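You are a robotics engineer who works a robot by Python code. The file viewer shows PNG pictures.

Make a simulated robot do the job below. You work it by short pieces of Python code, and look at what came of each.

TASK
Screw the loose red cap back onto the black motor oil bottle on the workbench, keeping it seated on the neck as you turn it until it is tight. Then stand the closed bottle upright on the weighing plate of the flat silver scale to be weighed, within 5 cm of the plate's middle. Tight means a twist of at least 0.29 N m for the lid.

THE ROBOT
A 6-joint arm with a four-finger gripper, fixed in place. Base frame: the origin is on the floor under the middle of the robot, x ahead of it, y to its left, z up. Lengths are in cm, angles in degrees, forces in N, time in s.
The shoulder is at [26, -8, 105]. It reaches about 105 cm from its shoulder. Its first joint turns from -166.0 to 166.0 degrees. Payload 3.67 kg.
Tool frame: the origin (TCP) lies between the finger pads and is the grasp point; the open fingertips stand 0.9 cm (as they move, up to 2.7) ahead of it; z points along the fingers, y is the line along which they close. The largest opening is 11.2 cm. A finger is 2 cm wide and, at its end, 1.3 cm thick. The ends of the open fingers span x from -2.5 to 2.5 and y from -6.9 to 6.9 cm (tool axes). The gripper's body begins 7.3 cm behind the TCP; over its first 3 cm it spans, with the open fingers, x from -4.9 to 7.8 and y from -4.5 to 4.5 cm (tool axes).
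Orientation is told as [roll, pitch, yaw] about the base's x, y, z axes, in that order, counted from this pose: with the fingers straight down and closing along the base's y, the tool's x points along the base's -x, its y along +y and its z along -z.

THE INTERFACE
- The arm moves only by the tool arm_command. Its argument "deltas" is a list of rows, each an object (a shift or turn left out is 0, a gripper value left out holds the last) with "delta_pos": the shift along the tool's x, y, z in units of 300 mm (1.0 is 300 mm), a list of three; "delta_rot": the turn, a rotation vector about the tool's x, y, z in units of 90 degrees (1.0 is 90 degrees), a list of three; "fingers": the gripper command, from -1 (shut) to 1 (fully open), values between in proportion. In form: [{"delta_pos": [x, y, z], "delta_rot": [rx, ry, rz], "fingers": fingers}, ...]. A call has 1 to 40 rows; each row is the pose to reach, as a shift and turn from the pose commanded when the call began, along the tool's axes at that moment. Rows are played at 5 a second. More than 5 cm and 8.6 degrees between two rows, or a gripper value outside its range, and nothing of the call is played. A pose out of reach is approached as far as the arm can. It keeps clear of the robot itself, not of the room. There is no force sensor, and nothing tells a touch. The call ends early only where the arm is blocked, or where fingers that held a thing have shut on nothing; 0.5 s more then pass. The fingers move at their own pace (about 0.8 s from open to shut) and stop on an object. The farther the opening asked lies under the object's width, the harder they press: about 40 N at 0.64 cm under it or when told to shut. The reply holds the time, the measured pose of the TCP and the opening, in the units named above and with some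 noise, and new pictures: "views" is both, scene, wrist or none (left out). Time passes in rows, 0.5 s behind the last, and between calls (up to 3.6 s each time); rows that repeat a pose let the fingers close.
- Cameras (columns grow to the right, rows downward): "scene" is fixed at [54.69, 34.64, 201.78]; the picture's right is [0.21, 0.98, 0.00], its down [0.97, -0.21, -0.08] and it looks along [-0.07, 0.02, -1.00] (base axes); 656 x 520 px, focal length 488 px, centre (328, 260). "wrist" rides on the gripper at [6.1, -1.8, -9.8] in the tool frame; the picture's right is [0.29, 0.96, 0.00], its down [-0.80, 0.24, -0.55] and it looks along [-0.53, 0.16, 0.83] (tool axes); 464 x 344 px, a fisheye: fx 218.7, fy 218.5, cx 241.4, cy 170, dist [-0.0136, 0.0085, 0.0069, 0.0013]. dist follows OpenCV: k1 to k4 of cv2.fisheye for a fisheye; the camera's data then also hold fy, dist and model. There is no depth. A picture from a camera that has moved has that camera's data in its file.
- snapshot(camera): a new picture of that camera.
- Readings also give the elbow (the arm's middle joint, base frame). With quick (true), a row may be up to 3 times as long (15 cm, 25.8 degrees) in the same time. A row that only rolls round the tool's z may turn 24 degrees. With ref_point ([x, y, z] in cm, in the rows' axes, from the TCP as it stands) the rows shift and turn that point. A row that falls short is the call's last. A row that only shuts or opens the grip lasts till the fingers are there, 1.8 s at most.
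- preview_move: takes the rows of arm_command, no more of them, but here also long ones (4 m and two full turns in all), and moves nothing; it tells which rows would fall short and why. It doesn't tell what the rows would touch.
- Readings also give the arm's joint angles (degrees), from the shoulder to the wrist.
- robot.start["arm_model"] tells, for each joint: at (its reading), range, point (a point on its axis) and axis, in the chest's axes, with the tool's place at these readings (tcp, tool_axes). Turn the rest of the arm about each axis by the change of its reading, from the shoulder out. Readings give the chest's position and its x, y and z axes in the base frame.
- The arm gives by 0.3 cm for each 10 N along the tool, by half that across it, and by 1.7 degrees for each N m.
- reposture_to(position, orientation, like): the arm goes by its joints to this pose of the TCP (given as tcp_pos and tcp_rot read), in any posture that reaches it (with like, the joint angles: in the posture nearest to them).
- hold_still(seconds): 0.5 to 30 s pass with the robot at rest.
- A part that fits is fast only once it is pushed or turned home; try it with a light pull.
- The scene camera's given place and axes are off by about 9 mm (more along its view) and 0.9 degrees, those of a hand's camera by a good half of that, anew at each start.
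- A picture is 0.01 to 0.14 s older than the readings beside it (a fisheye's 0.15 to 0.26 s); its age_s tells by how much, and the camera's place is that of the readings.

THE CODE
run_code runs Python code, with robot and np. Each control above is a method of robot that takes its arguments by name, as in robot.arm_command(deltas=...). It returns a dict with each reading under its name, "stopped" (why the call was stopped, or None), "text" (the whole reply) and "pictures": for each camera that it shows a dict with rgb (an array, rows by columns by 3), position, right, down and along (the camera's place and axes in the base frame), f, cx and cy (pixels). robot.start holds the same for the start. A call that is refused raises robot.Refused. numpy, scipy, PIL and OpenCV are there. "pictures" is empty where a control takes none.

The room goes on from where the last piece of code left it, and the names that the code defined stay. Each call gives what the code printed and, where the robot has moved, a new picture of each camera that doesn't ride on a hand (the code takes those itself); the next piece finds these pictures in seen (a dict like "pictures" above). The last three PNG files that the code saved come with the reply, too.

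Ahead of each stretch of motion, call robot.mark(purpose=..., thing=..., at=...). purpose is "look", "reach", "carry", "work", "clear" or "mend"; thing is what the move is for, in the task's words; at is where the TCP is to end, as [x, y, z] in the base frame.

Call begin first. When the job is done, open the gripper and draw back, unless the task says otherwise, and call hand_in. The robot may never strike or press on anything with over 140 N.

Request:
begin()

```text
The code runs in /workdir/runs/start0.
clock: 0.0
tcp_pos: [58.0, 4.45, 126.45]
tcp_rot: [0.0, 0.0, 0.0]
opening: 11.2
joint angles: [-32.9, -11.1, 0.0, 102.8, 0.0, 88.3, 32.9]
elbow: [22.41, -10.35, 147.47]
chest position: [26.13, -0.09, 104.83]
chest axes: [[1.0, -0.0002, -0.0012], [0.0002, 1.0, 0.0002], [0.0012, -0.0002, 1.0]]
at 0 s; pictures: scene
```

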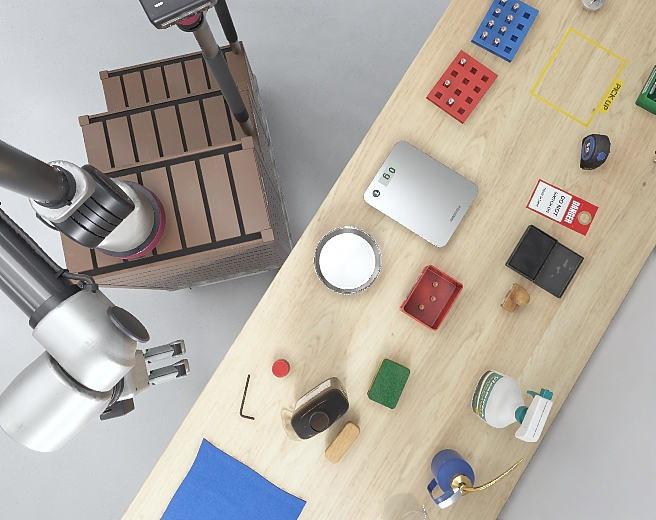

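```python
import numpy as np, cv2, json
from PIL import Image
s=robot.start
for k,v in s.items():
    if k!='pictures': print(k, v)
for k,p in s['pictures'].items():
    print(k,{a:b for a,b in p.items() if a!='rgb'})
p=s['pictures']['scene']
im=Image.fromarray(p['rgb'])
im.crop((230,330,400,480)).resize((1190,1050),Image.BICUBIC).save('z1.png')
w=robot.snapshot(camera='wrist')
print(w['text'])
pw=w['pictures']['wrist']
print({a:b for a,b in pw.items() if a!='rgb'})
Image.fromarray(pw['rgb']).resize((928,688),Image.BICUBIC).save('w.png')
im.resize((1312,1040),Image.BICUBIC).save('z2.png')
```

```text
stopped None
text clock: 0.0
tcp_pos: [58.0, 4.45, 126.45]
tcp_rot: [0.0, 0.0, 0.0]
opening: 11.2
joint angles: [-32.9, -11.1, 0.0, 102.8, 0.0, 88.3, 32.9]
elbow: [22.41, -10.35, 147.47]
chest position: [26.13, -0.09, 104.83]
chest axes: [[1.0, -0.0002, -0.0012], [0.0002, 1.0, 0.0002], [0.0012, -0.0002, 1.0]]
clock 0.0
tcp_pos [58.0, 4.45, 126.45]
tcp_rot [0.0, 0.0, 0.0]
opening 11.2
joint angles [-32.9, -11.1, 0.0, 102.8, 0.0, 88.3, 32.9]
elbow [22.41, -10.35, 147.47]
chest position [26.13, -0.09, 104.83]
chest axes [[1.0, -0.0002, -0.0012], [0.0002, 1.0, 0.0002], [0.0012, -0.0002, 1.0]]
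arm_model {'at': [-32.91, -11.1, 0.0, 102.77, 0.0, 88.3, 32.94], 'range': [[-164.0, 164.0], [-84.0, 118.0], [0.0, 0.0], [2.0, 147.0], [-164.0, 164.0], [-115.0, 115.0], [-172.0, 172.0]], 'point': [[-0.11, -7.99, -14.89], [-0.13, -7.98, 0.11], [-2.2, -9.31, 12.59], [-3.73, -10.27, 42.48], [6.46, -3.68, 46.15], [31.66, 4.42, 45.43], [31.67, 4.42, 38.43]], 'axis': [[0.0012, -0.0002, -1.0], [-0.5434, 0.8395, -0.0008], [0.0, 0.0, 0.0], [-0.5434, 0.8395, -0.0008], [0.8392, 0.5431, -0.0282], [-0.5434, 0.8395, -0.0008], [0.0017, 0.0001, -1.0]], 'slides': [False, False, False, False, False, False, False], 'tcp': [31.7, 4.42, 21.78], 'tool_axes': [[-1.0, 0.0005, -0.0017], [0.0005, 1.0, 0.0001], [0.0017, 0.0001, -1.0]]}
scene {'position': array([ 54.69,  34.64, 201.78]), 'right': array([0.2148, 0.9767, 0.    ]), 'down': array([ 0.9739, -0.2142, -0.0757]), 'along': array([-0.0739,  0.0163, -0.9971]), 'f': 488.1, 'cx': 328.0, 'cy': 260.0, 'age_s': 0.099}
wrist {'position': array([ 51.84,   2.44, 136.35]), 'right': array([-2.869e-01,  9.580e-01,  3.000e-04]), 'down': array([0.7975, 0.2387, 0.5541]), 'along': array([ 0.5307,  0.1591, -0.8324]), 'f': 218.7, 'cx': 241.4, 'cy': 170.0, 'fy': 218.5, 'dist': array([-0.0136,  0.0085,  0.0069,  0.0013]), 'model': 'fisheye', 'age_s': 0.233}
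taken
{'position': array([ 51.84,   2.44, 136.35]), 'right': array([-2.869e-01,  9.580e-01,  3.000e-04]), 'down': array([0.7975, 0.2387, 0.5541]), 'along': array([ 0.5307,  0.1591, -0.8324]), 'f': 218.7, 'cx': 241.4, 'cy': 170.0, 'fy': 218.5, 'dist': array([-0.0136,  0.0085,  0.0069,  0.0013]), 'model': 'fisheye', 'age_s': 0.233}
at 0 s; pictures: z1.png, w.png, z2.png
```

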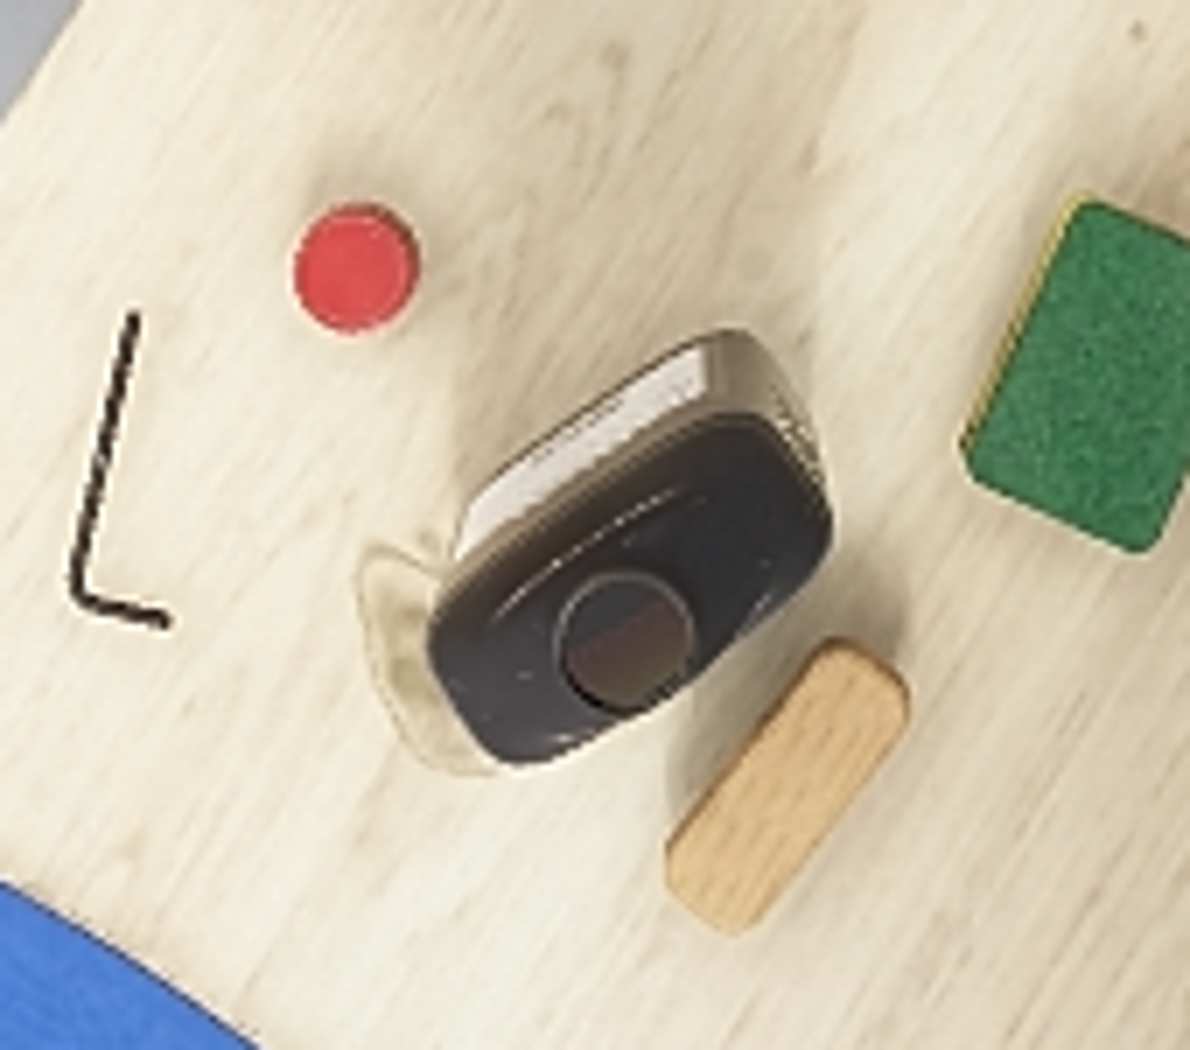

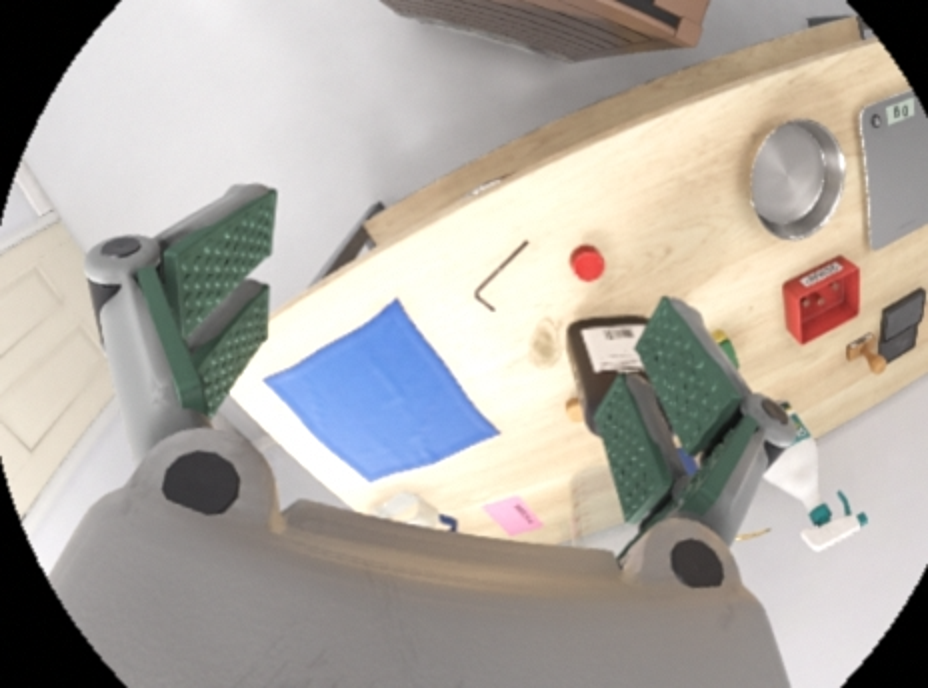

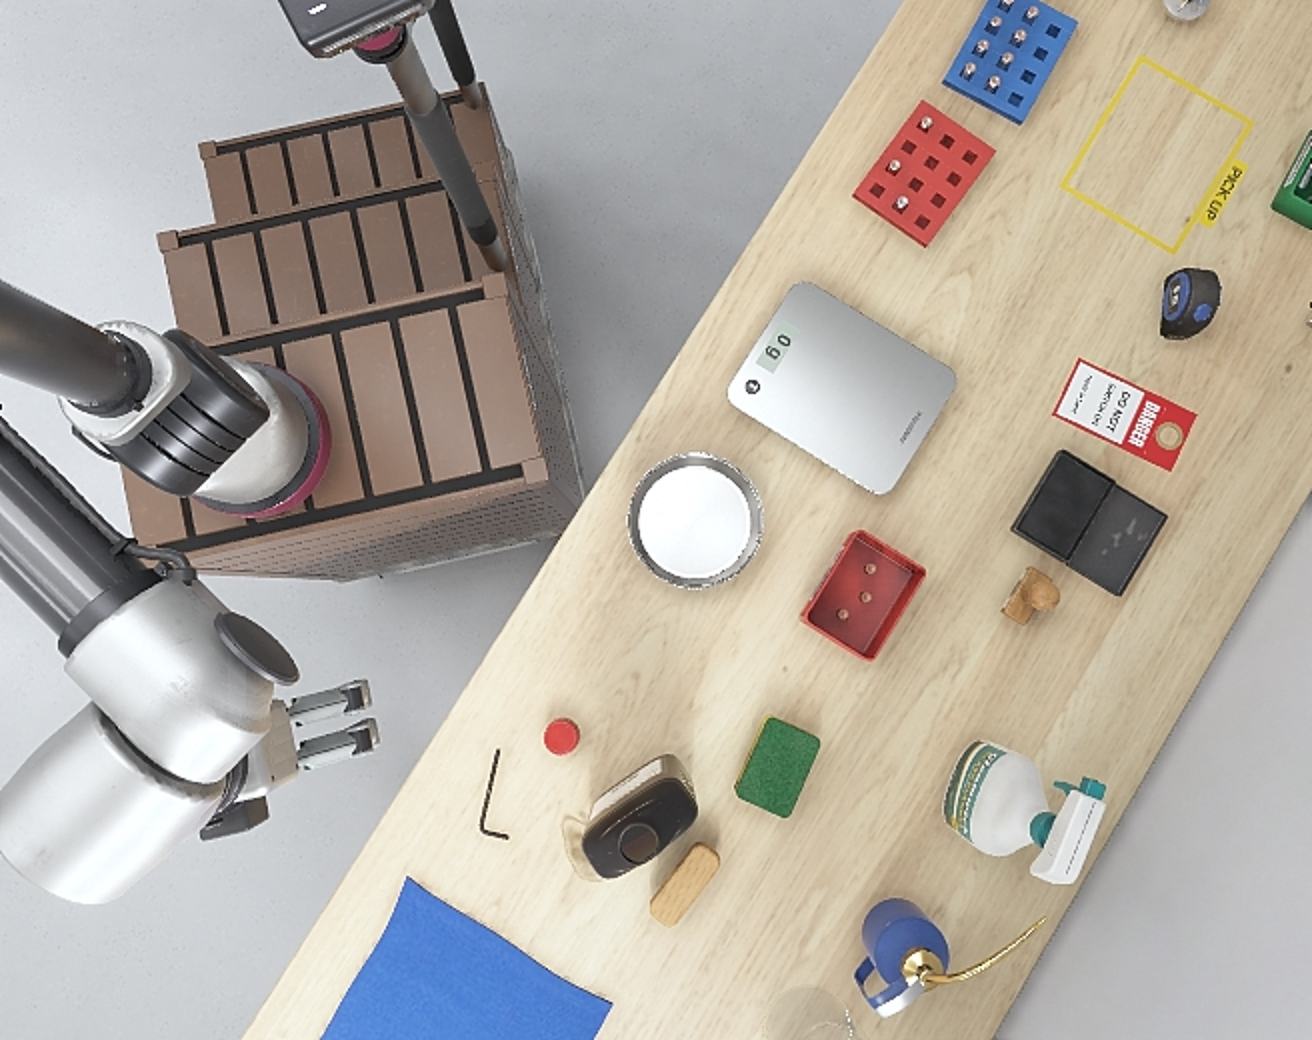

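```python
from scipy.spatial.transform import Rotation as R
from scipy.optimize import least_squares
def ray(p,u,v):
    if p.get('model')=='fisheye':
        K=np.array([[p['f'],0,p['cx']],[0,p['fy'],p['cy']],[0,0,1]])
        x,y=(u-p['cx'])/p['f'],(v-p['cy'])/p['fy']
        td=np.hypot(x,y); t=td; k=p['dist']
        for _ in range(20):
            t=td/(1+k[0]*t**2+k[1]*t**4+k[2]*t**6+k[3]*t**8)
        c=np.array([np.sin(t)*x/td,np.sin(t)*y/td,np.cos(t)])
    else:
        c=np.array([(u-p['cx'])/p['f'],(v-p['cy'])/p['f'],1.]); c/=np.linalg.norm(c)
    d=c[0]*np.array(p['right'])+c[1]*np.array(p['down'])+c[2]*np.array(p['along'])
    return np.array(p['position'],float),d/np.linalg.norm(d)
def proj(p,X):
    X=np.atleast_2d(X)-np.array(p['position'])
    x,y,z=X@p['right'],X@p['down'],X@p['along']
    if p.get('model')=='fisheye':
        r=np.hypot(x,y); t=np.arctan2(r,z); k=p['dist']
        td=t*(1+k[0]*t**2+k[1]*t**4+k[2]*t**6+k[3]*t**8)
        return np.stack([p['cx']+p['f']*td*x/r,p['cy']+p['fy']*td*y/r],-1)
    return np.stack([p['cx']+p['f']*x/z,p['cy']+p['f']*y/z],-1)
def atz(p,u,v,z):
    o,d=ray(p,u,v); return o+d*(z-o[2])/d[2]
def tri(obs):
    A=np.zeros((3,3));b=np.zeros(3);rs=[]
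    for p,u,v in obs:
        o,d=ray(p,u,v);M=np.eye(3)-np.outer(d,d);A+=M;b+=M@o;rs.append((o,M))
    X=np.linalg.solve(A,b)
    return X,[round(float(np.linalg.norm(M@(X-o))),2) for o,M in rs]
def avg(cam,n=8):
    ps=[robot.snapshot(camera=cam)['pictures'][cam] for _ in range(n)]
    q=dict(ps[-1]); q['rgb']=np.mean([a['rgb'].astype(float) for a in ps],0).round().astype(np.uint8)
    for k in ('position','right','down','along'): q[k]=np.mean([a[k] for a in ps],0)
    return q
def zoom(p,box,k,name,grid=10,pts=None):
    x0,y0,x1,y1=box
    a=np.array(Image.fromarray(p['rgb']).crop(box).resize(((x1-x0)*k,(y1-y0)*k),Image.BICUBIC)).copy()
    if grid:
        for x in range((x0//grid+1)*grid,x1,grid):
            X=int((x-x0+.5)*k); cv2.line(a,(X,0),(X,8),(0,0,255),1); cv2.putText(a,str(x),(X-12,20),0,.4,(0,0,255),1)
        for y in range((y0//grid+1)*grid,y1,grid):
            Y=int((y-y0+.5)*k); cv2.line(a,(0,Y),(8,Y),(0,0,255),1); cv2.putText(a,str(y),(10,Y+4),0,.4,(0,0,255),1)
    if pts is not None:
        for u,v in pts: cv2.circle(a,(int(round((u-x0+.5)*k)),int(round((v-y0+.5)*k))),1,(0,255,255),-1)
    Image.fromarray(a).save(name)
S0=avg('scene'); W0=avg('wrist')
F={'cap':((281,368),(294,131.5)),'key1':((249,375),(263.5,120.5)),'key2':((241,415.5),(238,147)),'key3':((254,418.5),(247,155)),'cloth1':((203.5,438.5),(198.5,149)),'cloth2':((306,501),(249.5,216.5)),'button':((376,193),(438,60))}
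for k,(a,b) in F.items(): print(k,tri([(S0,*a),(W0,*b)]))
zoom(S0,(230,340,380,480),8,'z1.png'); zoom(W0,(220,100,370,240),8,'w.png'); zoom(S0,(340,125,490,265),8,'z2.png')
```

```text
cap (array([68.15544805, 20.65515482, 88.1895827 ]), [0.09, 0.09])
key1 (array([68.30037423, 12.88492382, 86.66638798]), [0.1, 0.1])
key2 (array([77.06833639,  9.10720467, 86.47205377]), [0.02, 0.02])
key3 (array([78.32127824, 11.96743186, 87.01033514]), [0.08, 0.08])
cloth1 (array([80.39205836, -0.52766553, 86.48247446]), [0.18, 0.18])
cloth2 (array([98.83814675, 19.58458104, 87.59950416]), [0.41, 0.41])
button (array([33.39642609, 50.54333846, 90.64289134]), [0.3, 0.3])
at 0 s; pictures: z1.png, w.png, z2.png
```

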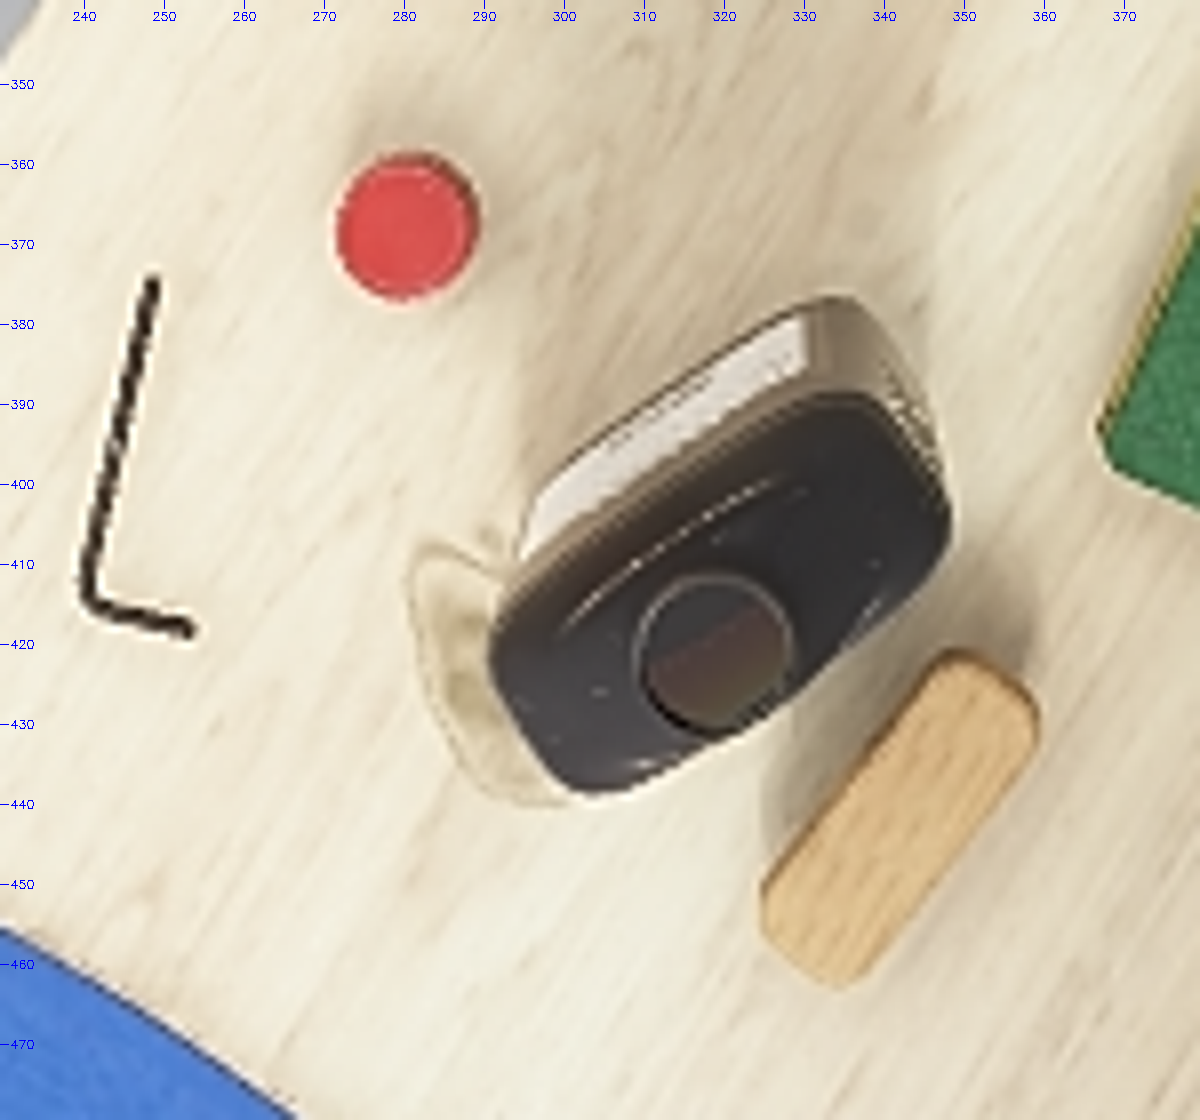

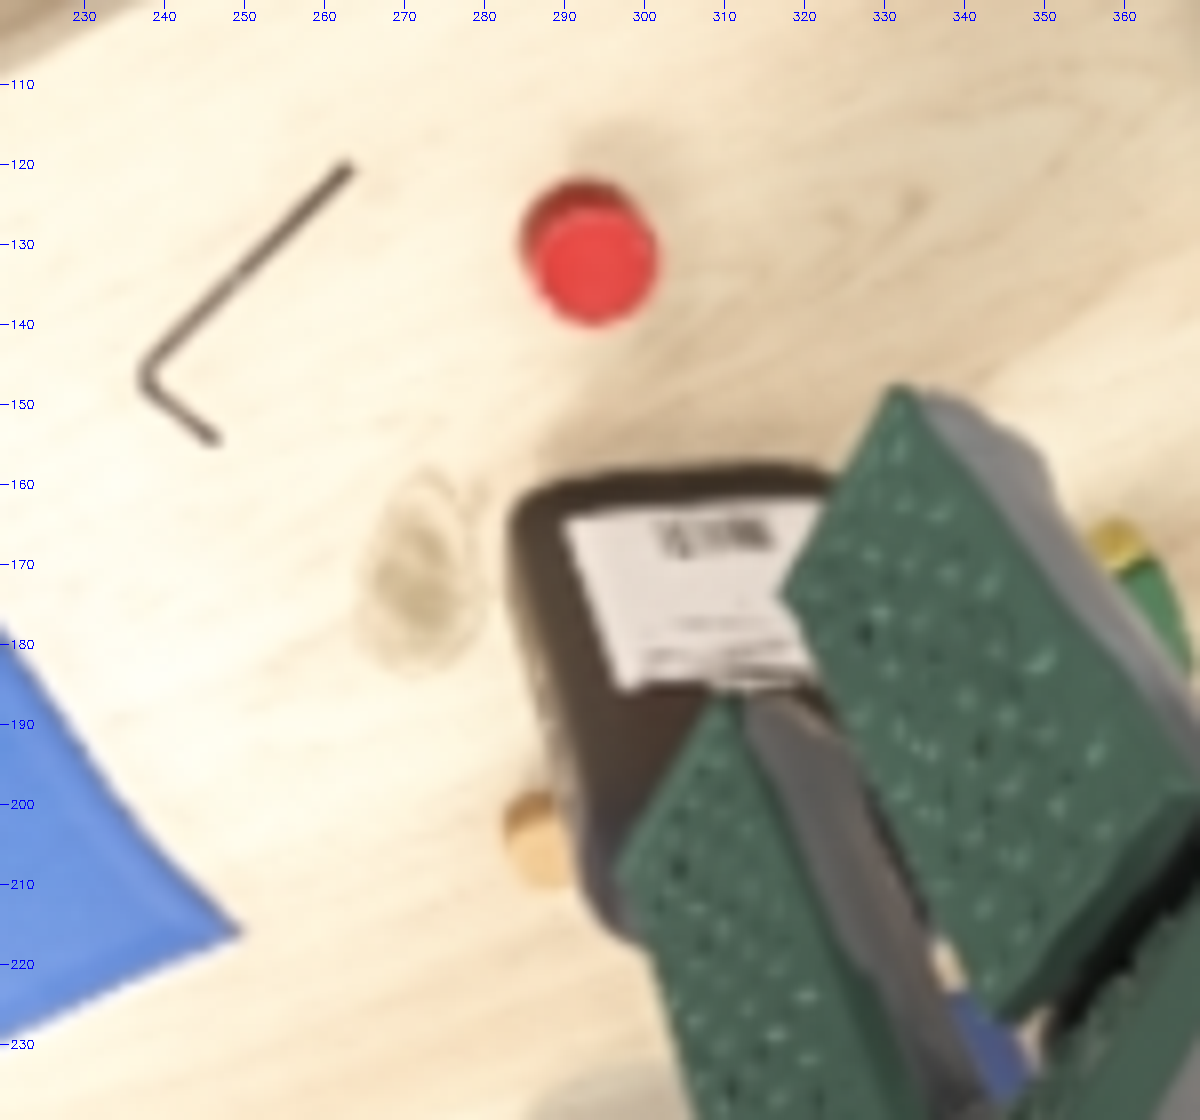

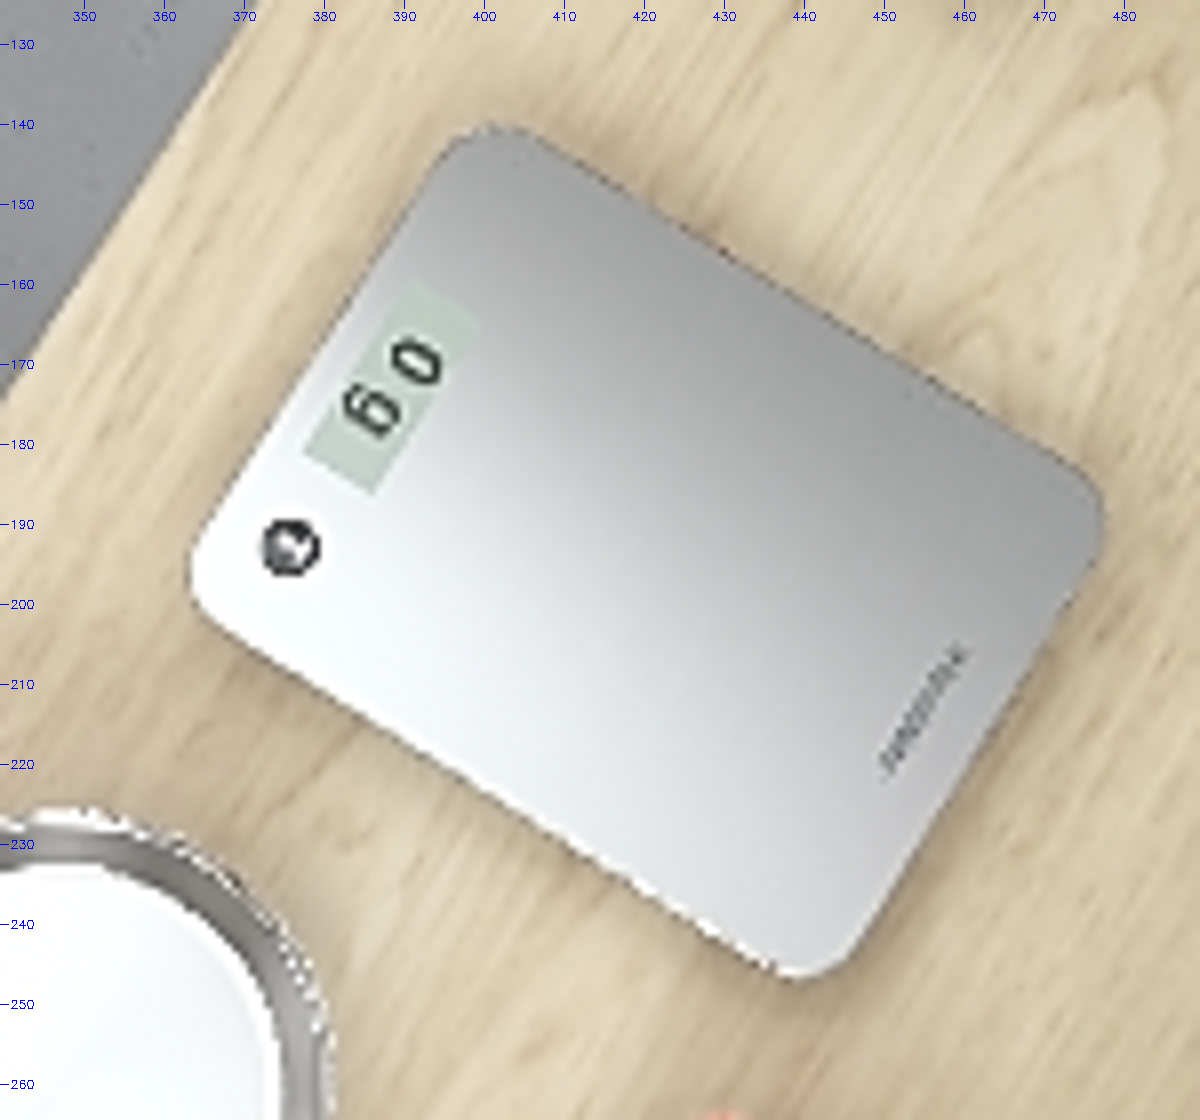

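```python
print(w.keys())
ps=[robot.snapshot(camera='wrist')['pictures']['wrist'] for _ in range(5)]
for a in ps: print(a['position'],a['right'],a['along'])
R0=np.diag([-1.,1,-1])
def Rm(rpy): return R.from_euler('xyz',rpy,degrees=True).as_matrix()@R0
P0=np.array(s['tcp_pos']); 
camT=dict(W0)
for k in ('right','down','along'): camT[k]=R0.T@W0[k]
camT['position']=R0.T@(W0['position']-P0)
print({k:camT[k] for k in ('position','right','down','along')})
def aty(p,u,v,y):
    o,d=ray(p,u,v); return o+d*(y-o[1])/d[1]
for uv in [(331,148),(316.5,174),(309,187),(296,209)]: print(aty(camT,*uv,5.6))
for uv in [(138,95),(137,126),(134,143),(133,168)]: print(aty(camT,*uv,-5.6))
for z in (102,104,106,108,110): print(z,atz(S0,318.7,421.5,z),np.linalg.norm(atz(S0,309,421.5,z)-atz(S0,328.7,421.5,z)))
print('base',atz(S0,297,401,87),atz(S0,330,377.5,87),atz(W0,288,160,87),atz(W0,318,157.5,87))
print('scale',atz(S0,420.3,193.5,89))
cmd={'p':P0.copy(),'yaw':0.,'f':1.}
def fo(o): return o/11.2*2-1
def rows_for(path):
    Rc=Rm([0,0,cmd['yaw']]); rows=[]
    for p,yaw,f in path:
        rows.append({'delta_pos':(Rc.T@(np.array(p)-cmd['p'])/30).tolist(),'delta_rot':[0,0,float(-(yaw-cmd['yaw'])/90)],'fingers':float(f)})
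    return rows
def line(p1,yaw1=None,f1=None,n=8,via=None,ease=True):
    p0=cmd['p'];y0=cmd['yaw'];f0=cmd['f'];p1=np.array(p1,float)
    yaw1=y0 if yaw1 is None else yaw1; f1=f0 if f1 is None else f1
    out=[]
    for i in range(1,n+1):
        t=i/n
        if ease: t=0.5*t+0.5*(t*t*(3-2*t))
        p=p0+(p1-p0)*t if via is None else (1-t)**2*p0+2*t*(1-t)*np.array(via)+t*t*p1
        out.append((p,y0+(yaw1-y0)*t,f0+(f1-f0)*t))
    return out
log=[]
def go(path,**kw):
    r=robot.arm_command(deltas=rows_for(path),**kw)
    cmd['p']=np.array(path[-1][0],float);cmd['yaw']=path[-1][1];cmd['f']=path[-1][2]
    log.append((dict(cmd),r))
    print('cmd',cmd['p'].round(2),round(cmd['yaw'],2),'| meas',r['tcp_pos'],r['tcp_rot'],'open',r['opening'],'j',r['joint angles'],'stopped',r['stopped'],'t',r['clock'])
    return r
print(robot.preview_move(deltas=rows_for(line([65,16,115],24,fo(8),7)))['text'])
```

```text
dict_keys(['stopped', 'text', 'taken', 'pictures'])
[ 51.84   2.44 136.35] [-2.869e-01  9.580e-01  3.000e-04] [ 0.5307  0.1591 -0.8324]
[ 51.84   2.44 136.35] [-2.869e-01  9.580e-01  3.000e-04] [ 0.5307  0.1591 -0.8324]
[ 51.84   2.44 136.35] [-2.869e-01  9.580e-01  3.000e-04] [ 0.5307  0.1591 -0.8324]
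[ 51.84   2.44 136.35] [-2.869e-01  9.580e-01  3.000e-04] [ 0.5307  0.1591 -0.8324]
[ 51.84   2.44 136.35] [-2.869e-01  9.580e-01  3.000e-04] [ 0.5307  0.1591 -0.8324]
{'position': array([ 6.16, -2.01, -9.9 ]), 'right': array([ 2.869e-01,  9.580e-01, -3.000e-04]), 'down': array([-0.7975,  0.2387, -0.5541]), 'along': array([-0.5307,  0.1591,  0.8324])}
[1.75252561 5.6        2.3934216 ]
[-0.49462944  5.6         2.43888245]
[-1.72817252  5.6         2.44930076]
[-4.04121363  5.6         2.43403574]
[ 3.17102138 -5.6        -1.51235541]
[ 1.618813   -5.6        -1.29858937]
[ 0.85095496 -5.6        -1.5505613 ]
[-0.54943426 -5.6        -1.61025052]
102 [ 78.53284322  27.49602805 102.        ] 3.94008194955707
104 [ 78.05493496  27.63922252 104.        ] 3.8611065647192837
106 [ 77.5770267   27.78241699 106.        ] 3.7821311798814974
108 [ 77.09911844  27.92561145 108.        ] 3.703155795043711
110 [ 76.62121017  28.06880592 110.        ] 3.624180410205928
base [76.51953557 22.51857589 87.        ] [72.93889848 31.10588105 87.        ] [76.65125569 22.88740377 87.        ] [73.38701438 30.71129402 87.        ]
scale [35.72150625 60.94705196 89.        ]
every row is in reach
at 0 s; pictures: scene
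```

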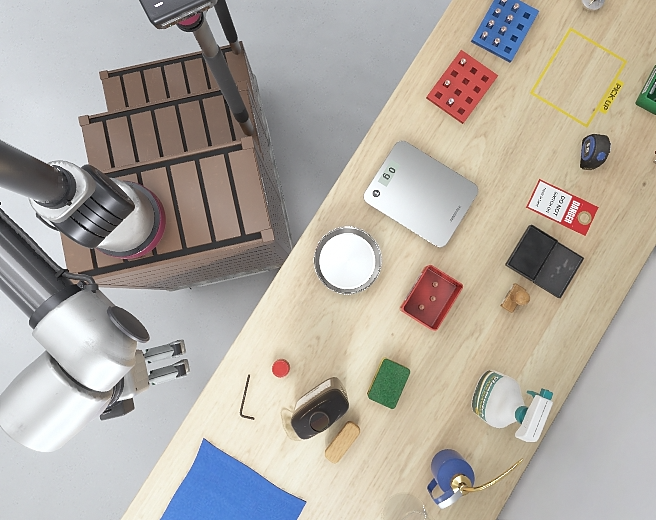

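```python
robot.mark(purpose='reach',thing='red cap',at=[68.1,20.6,89.3])
r=go(line([65,16,115],24,fo(8),7))
W1=avg('wrist'); S1=avg('scene',4); r1=r
print(W1['position'])
zoom(W1,(0,0,464,344),3,'w.png',grid=20)
```

```text
cmd [ 65.  16. 115.] 24.0 | meas [65.0, 15.95, 115.07] [0.1, 0.1, 24.2] open 7.96 j [-40.4, 5.6, 0.0, 102.6, 0.1, 71.9, 16.2] stopped None t 2.5
[ 60.08  11.78 124.91]
at 2 s; pictures: scene, w.png
```

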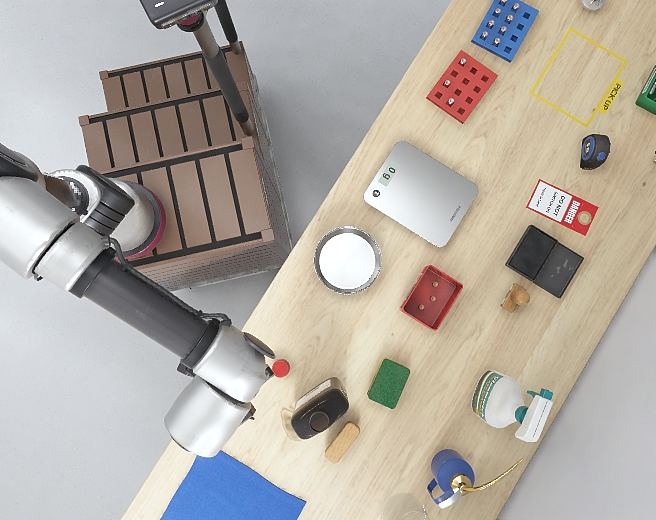

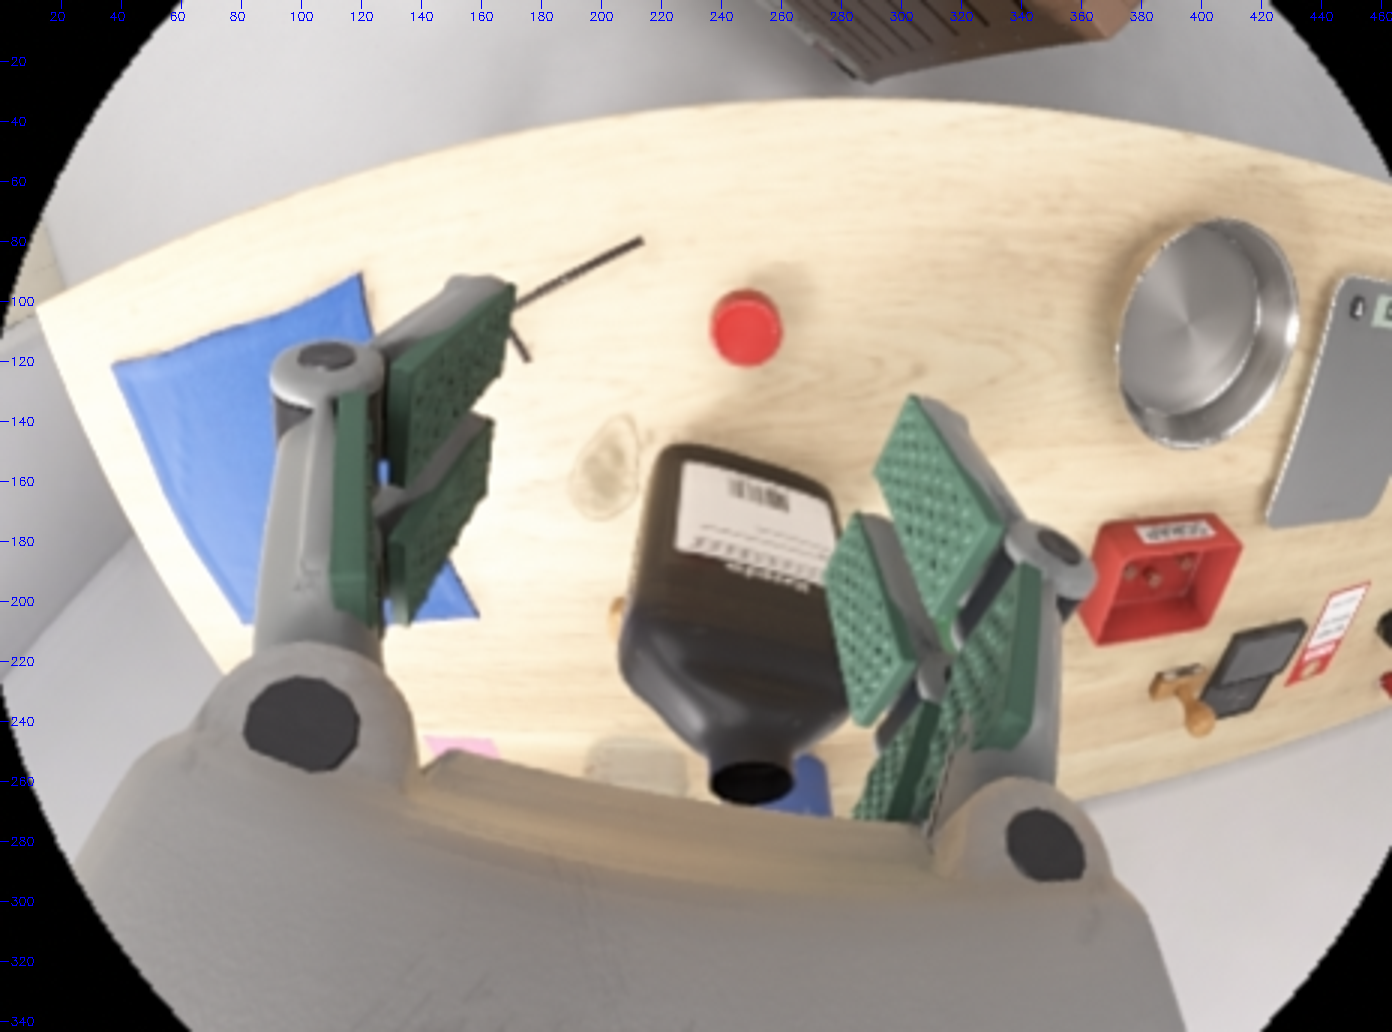

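```python
def gam(p,g=0.5):
    q=dict(p); q['rgb']=(255*(p['rgb']/255.)**g).astype(np.uint8); return q
zoom(gam(W1),(195,120,335,280),7,'w.png'); zoom(W1,(110,65,280,175),7,'z1.png'); zoom(W0,(90,80,260,200),7,'z2.png')
print(tri([(S0,318.7,421.5),(W1,250,260.5)]))
print(tri([(S0,279.8,368.7),(W1,248.3,111),(W0,294,132.6)]),tri([(W1,248.3,111),(W0,294,132.6)]))
Rr=Rm(r1['tcp_rot']); print(Rr.T@(W1['position']-r1['tcp_pos']),Rr.T@W1['right'],Rr.T@W1['along'])
```

```text
(array([ 76.78329491,  27.95033441, 109.97860778]), [0.19, 0.19])
(array([68.15294397, 20.43992246, 88.9658277 ]), [0.09, 0.04, 0.1]) (array([68.04153096, 20.37578897, 89.20476302]), [0.06, 0.06])
[ 6.21417462 -1.76956171 -9.83227264] [0.28858675 0.9574368  0.00107472] [-0.53064132  0.15902349  0.83255394]
at 2 s; pictures: w.png, z1.png, z2.png
```

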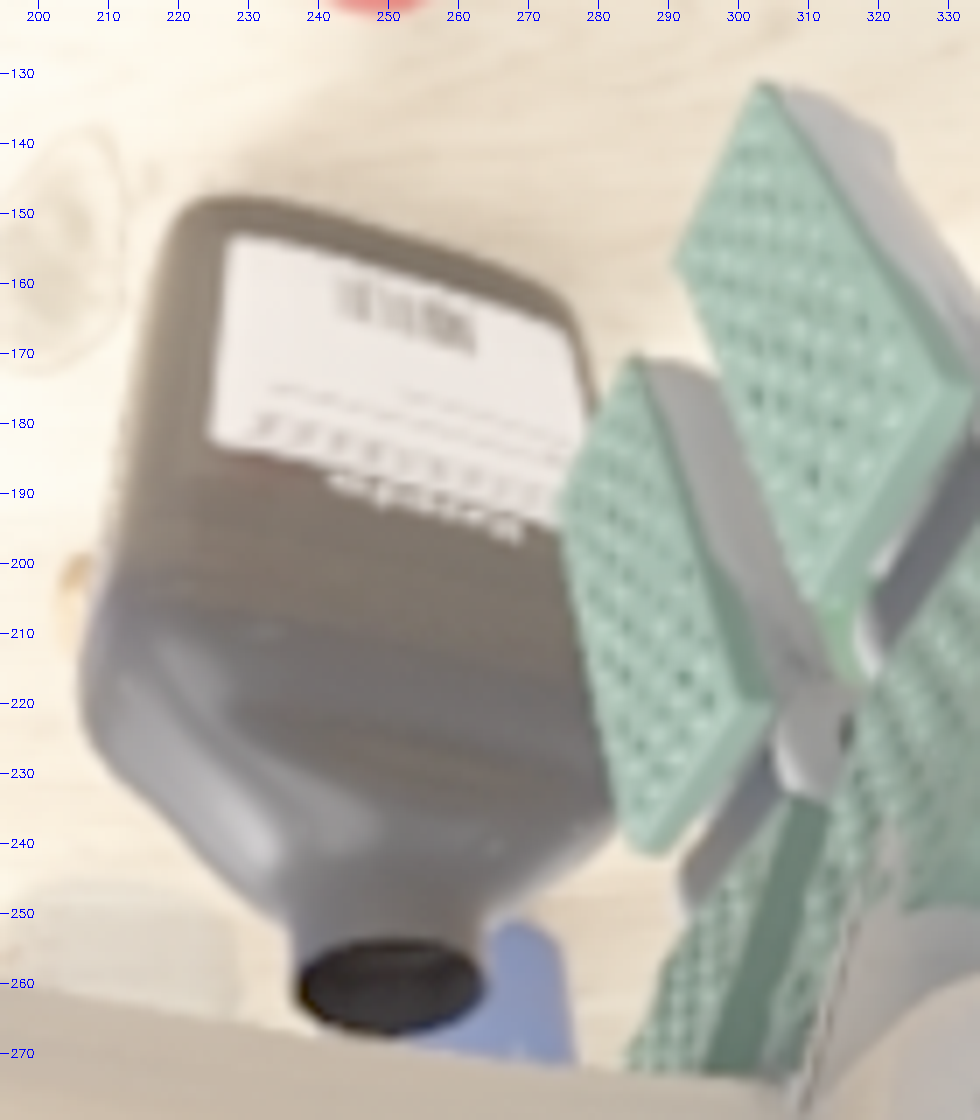

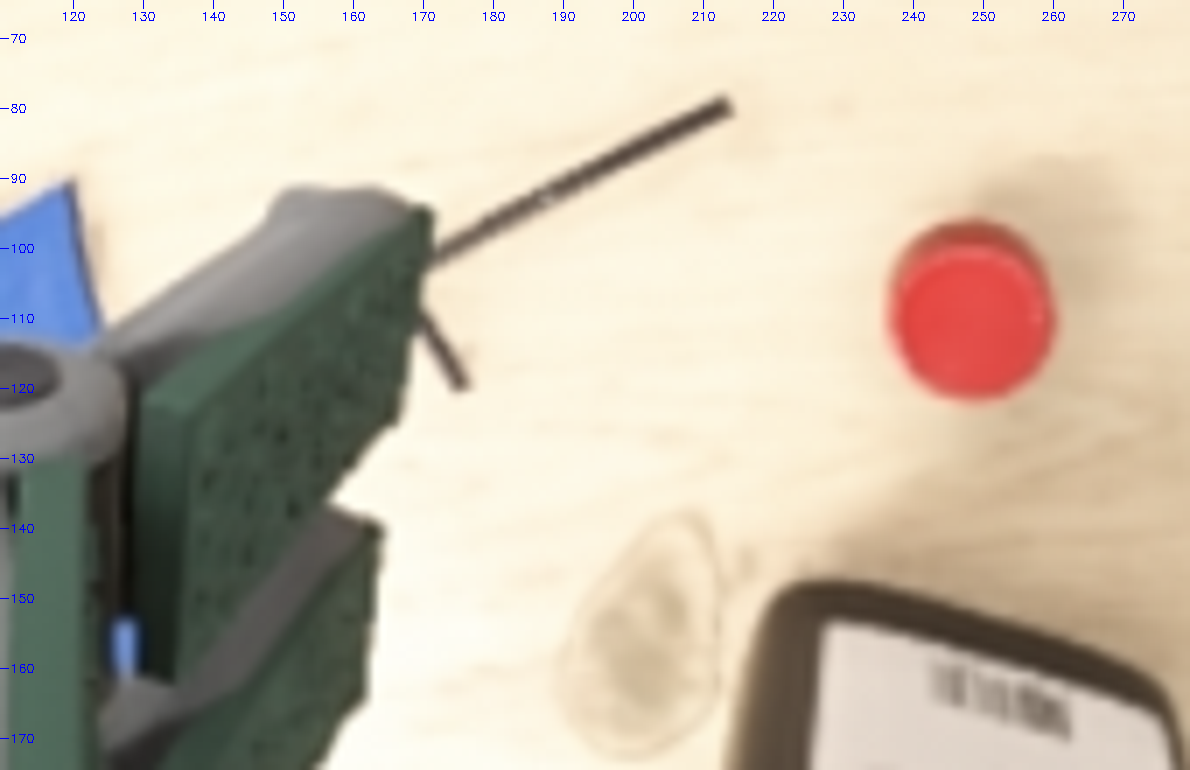

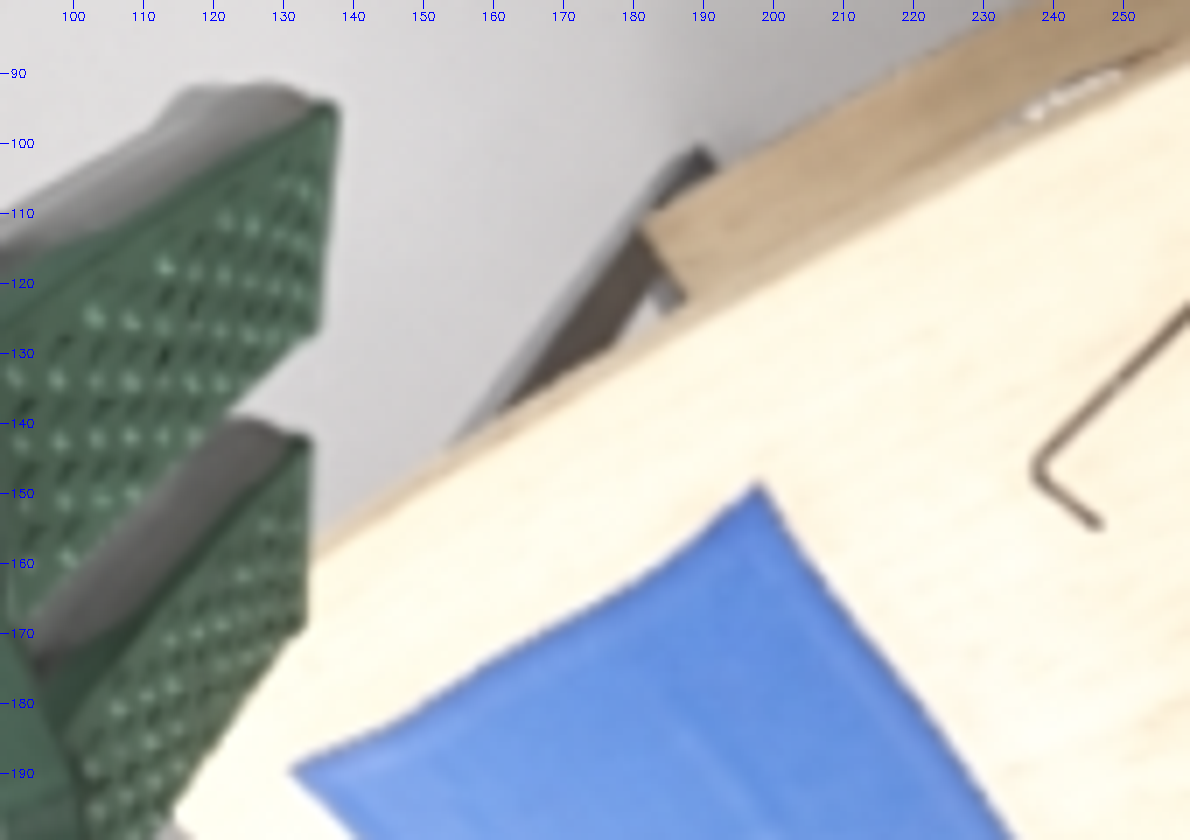

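```python
Cn=np.array([6.13,-1.84,-9.83])
Rn=np.stack([camT['right'],camT['down'],camT['along']],1)
az=np.arctan2(.3,1); 
u_,_,v_=np.linalg.svd(Rn); Rn=u_@v_
def toolpose(p):
    Rc=np.stack([p['right'],p['down'],p['along']],1); u_,_,v_=np.linalg.svd(Rc); Rc=u_@v_
    Rt=Rc@Rn.T; return p['position']-Rt@Cn,Rt
def showtool(p):
    t,Rt=toolpose(p); return t.round(3),R.from_matrix(Rt@R0).as_euler('xyz',degrees=True).round(3)
print(showtool(W0),showtool(W1))
def corr(p,x):
    q=dict(p)
    if p.get('model')=='fisheye':
        t,Rt=toolpose(p); dR=Rt@R.from_rotvec(np.radians(x[3:6])).as_matrix()@Rt.T; q['position']=p['position']+Rt@x[0:3]
    else:
        dR=R.from_rotvec(np.radians(x[9:12])).as_matrix(); q['position']=p['position']+x[6:9]
    for k in ('right','down','along'): q[k]=dR@p[k]
    return q
V={'S':S0,'W0':W0,'W1':W1}
OBS={'cap':{'S':(279.8,368.7),'W0':(294,132.6),'W1':(248.5,110.6)},
'key1':{'S':(248.7,374),'W0':(263.3,120.2),'W1':(213.8,79.5)},
'key2':{'S':(240.7,414.5),'W0':(237.6,146.7)},
'key3':{'S':(253.8,418.3),'W0':(246.7,154.7),'W1':(175.7,120)},
'cloth1':{'S':(203.3,438.3),'W0':(198,148.2),'W1':(120,90)},
'cloth2':{'S':(305.7,500.8),'W0':(249.8,216),'W1':(159.3,204.8)},
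'cloth3':{'W0':(130.8,189.5),'W1':(36.6,121)},
'button':{'S':(375.8,192.8),'W0':(437.8,60),'W1':(452,102)},
'lab1':{'W0':(289.8,164.4),'W1':(227.2,153)},
'lab2':{'W0':(297,185.7),'W1':(224.4,182.8)},
'neck':{'S':(318.7,421.5),'W1':(250.2,260.8)},
}
FING={'W0':(11.2,[((2.5,1),(331,148)),((.5,1),(316.5,174)),((-.5,1),(309,187)),((-2.5,1),(296,209)),((2.5,-1),(138.2,94.5)),((.5,-1),(135.3,127)),((-.5,-1),(134.3,142.3)),((-2.5,-1),(133.3,169))]),
'W1':(7.98,[((2.5,1),(303,131.3)),((.5,1),(290.5,157.5)),((-.5,1),(284.7,170)),((-2.5,1),(274,191.5)),((2.5,-1),(171.4,94.3)),((.5,-1),(166.4,125)),((-.5,-1),(164.5,139.5)),((-2.5,-1),(161.7,164.5))])}
def BA(verbose=True,extra=None,nextra=0,x0extra=None):
    names=list(OBS); fk=list(FING)
    X0=np.concatenate([tri([(V[k],*uv) for k,uv in OBS[n].items()])[0] for n in names])
    x0=np.concatenate([np.zeros(12),np.full(len(fk),1.5),np.zeros(len(fk)),X0])
    def res(x):
        Q={k:corr(p,x) for k,p in V.items()}; out=[x[0:3]/.6,x[3:6]/.6,x[6:9]/1.,x[9:12]/.9]
        P=x[12+2*len(fk):].reshape(-1,3)
        for n,X in zip(names,P):
            for k,uv in OBS[n].items(): out.append((proj(Q[k],X)[0]-uv)/.4)
        for i,k in enumerate(fk):
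            t,Rt=toolpose(V[k]); op,l=FING[k]
            out.append([x[12+len(fk)+i]/.07])
            if op>11.1: out.append([(x[12+i]-.9)/.1])
            for (fx,sg),uv in l: out.append((proj(Q[k],t+Rt@np.array([fx,sg*(op/2+x[12+len(fk)+i]),x[12+i]]))[0]-uv)/.7)
        return np.concatenate(out)
    so=least_squares(res,x0,loss='soft_l1'); x=so.x
    sd=np.sqrt(np.diag(np.linalg.inv(so.jac.T@so.jac)))
    P=dict(zip(names,x[12+2*len(fk):].reshape(-1,3)))
    if verbose:
        print('rms',np.sqrt(np.mean(so.fun**2)),'max',np.abs(so.fun).max()); print('wrist',x[:6].round(2),sd[:6].round(2)); print('scene',x[6:12].round(2)); print('tips',fk,x[12:12+2*len(fk)].round(2))
        for n,e in zip(names,sd[12+2*len(fk):].reshape(-1,3)): print(n,P[n].round(2),e.round(2))
    return x[:12],P
xc,PT=BA()
```

```text
(array([ 57.97,   4.28, 126.52]), array([0., 0., 0.])) (array([ 64.894,  15.978, 115.071]), array([ 0.025,  0.087, 24.303]))
rms 0.6001409550044928 max 3.431041269432491
wrist [ 0.22  0.71 -0.01 -0.29 -0.19 -0.39] [0.05 0.06 0.12 0.19 0.16 0.16]
scene [-0.38 -0.55 -0.54  0.08  0.25  0.23]
tips ['W0', 'W1'] [0.9  2.15 0.03 0.06]
cap [66.96 20.51 91.82] [0.14 0.11 0.41]
key1 [66.92 13.22 90.09] [0.15 0.09 0.45]
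key2 [75.28  9.66 89.83] [0.23 0.14 0.45]
key3 [76.68 12.4  90.03] [0.23 0.11 0.43]
cloth1 [78.68  0.45 89.44] [0.26 0.19 0.43]
cloth2 [96.41 20.02 90.23] [0.4  0.16 0.43]
cloth3 [ 98.93 -17.65  89.13] [0.61 0.4  0.55]
button [33.07 49.79 92.05] [0.34 0.38 0.5 ]
lab1 [74.75 22.68 92.56] [0.59 0.38 1.17]
lab2 [ 74.92  22.83 100.63] [0.79 0.53 1.22]
neck [ 75.51  27.83 110.91] [0.2  0.19 0.22]
at 2 s; pictures: none, as the robot has not moved
```

```python
r=go(line([67.1,20.3,100],24,fo(6.5),7,via=[66.9,19.8,109.5]))
W2=avg('wrist'); r2=r
print(showtool(W2))
zoom(W2,(0,0,464,344),3,'w.png',grid=20); zoom(W2,(80,40,320,200),6,'z1.png')
```

```text
cmd [ 67.1  20.3 100. ] 24.0 | meas [66.94, 20.33, 100.15] [-0.2, 0.1, 24.2] open 6.35 j [-42.8, 18.4, 0.0, 109.7, -0.2, 52.1, 18.8] stopped None t 4.9
(array([ 66.978,  20.427, 100.246]), array([-0.23 ,  0.061, 24.279]))
at 5 s; pictures: scene, w.png, z1.png
```

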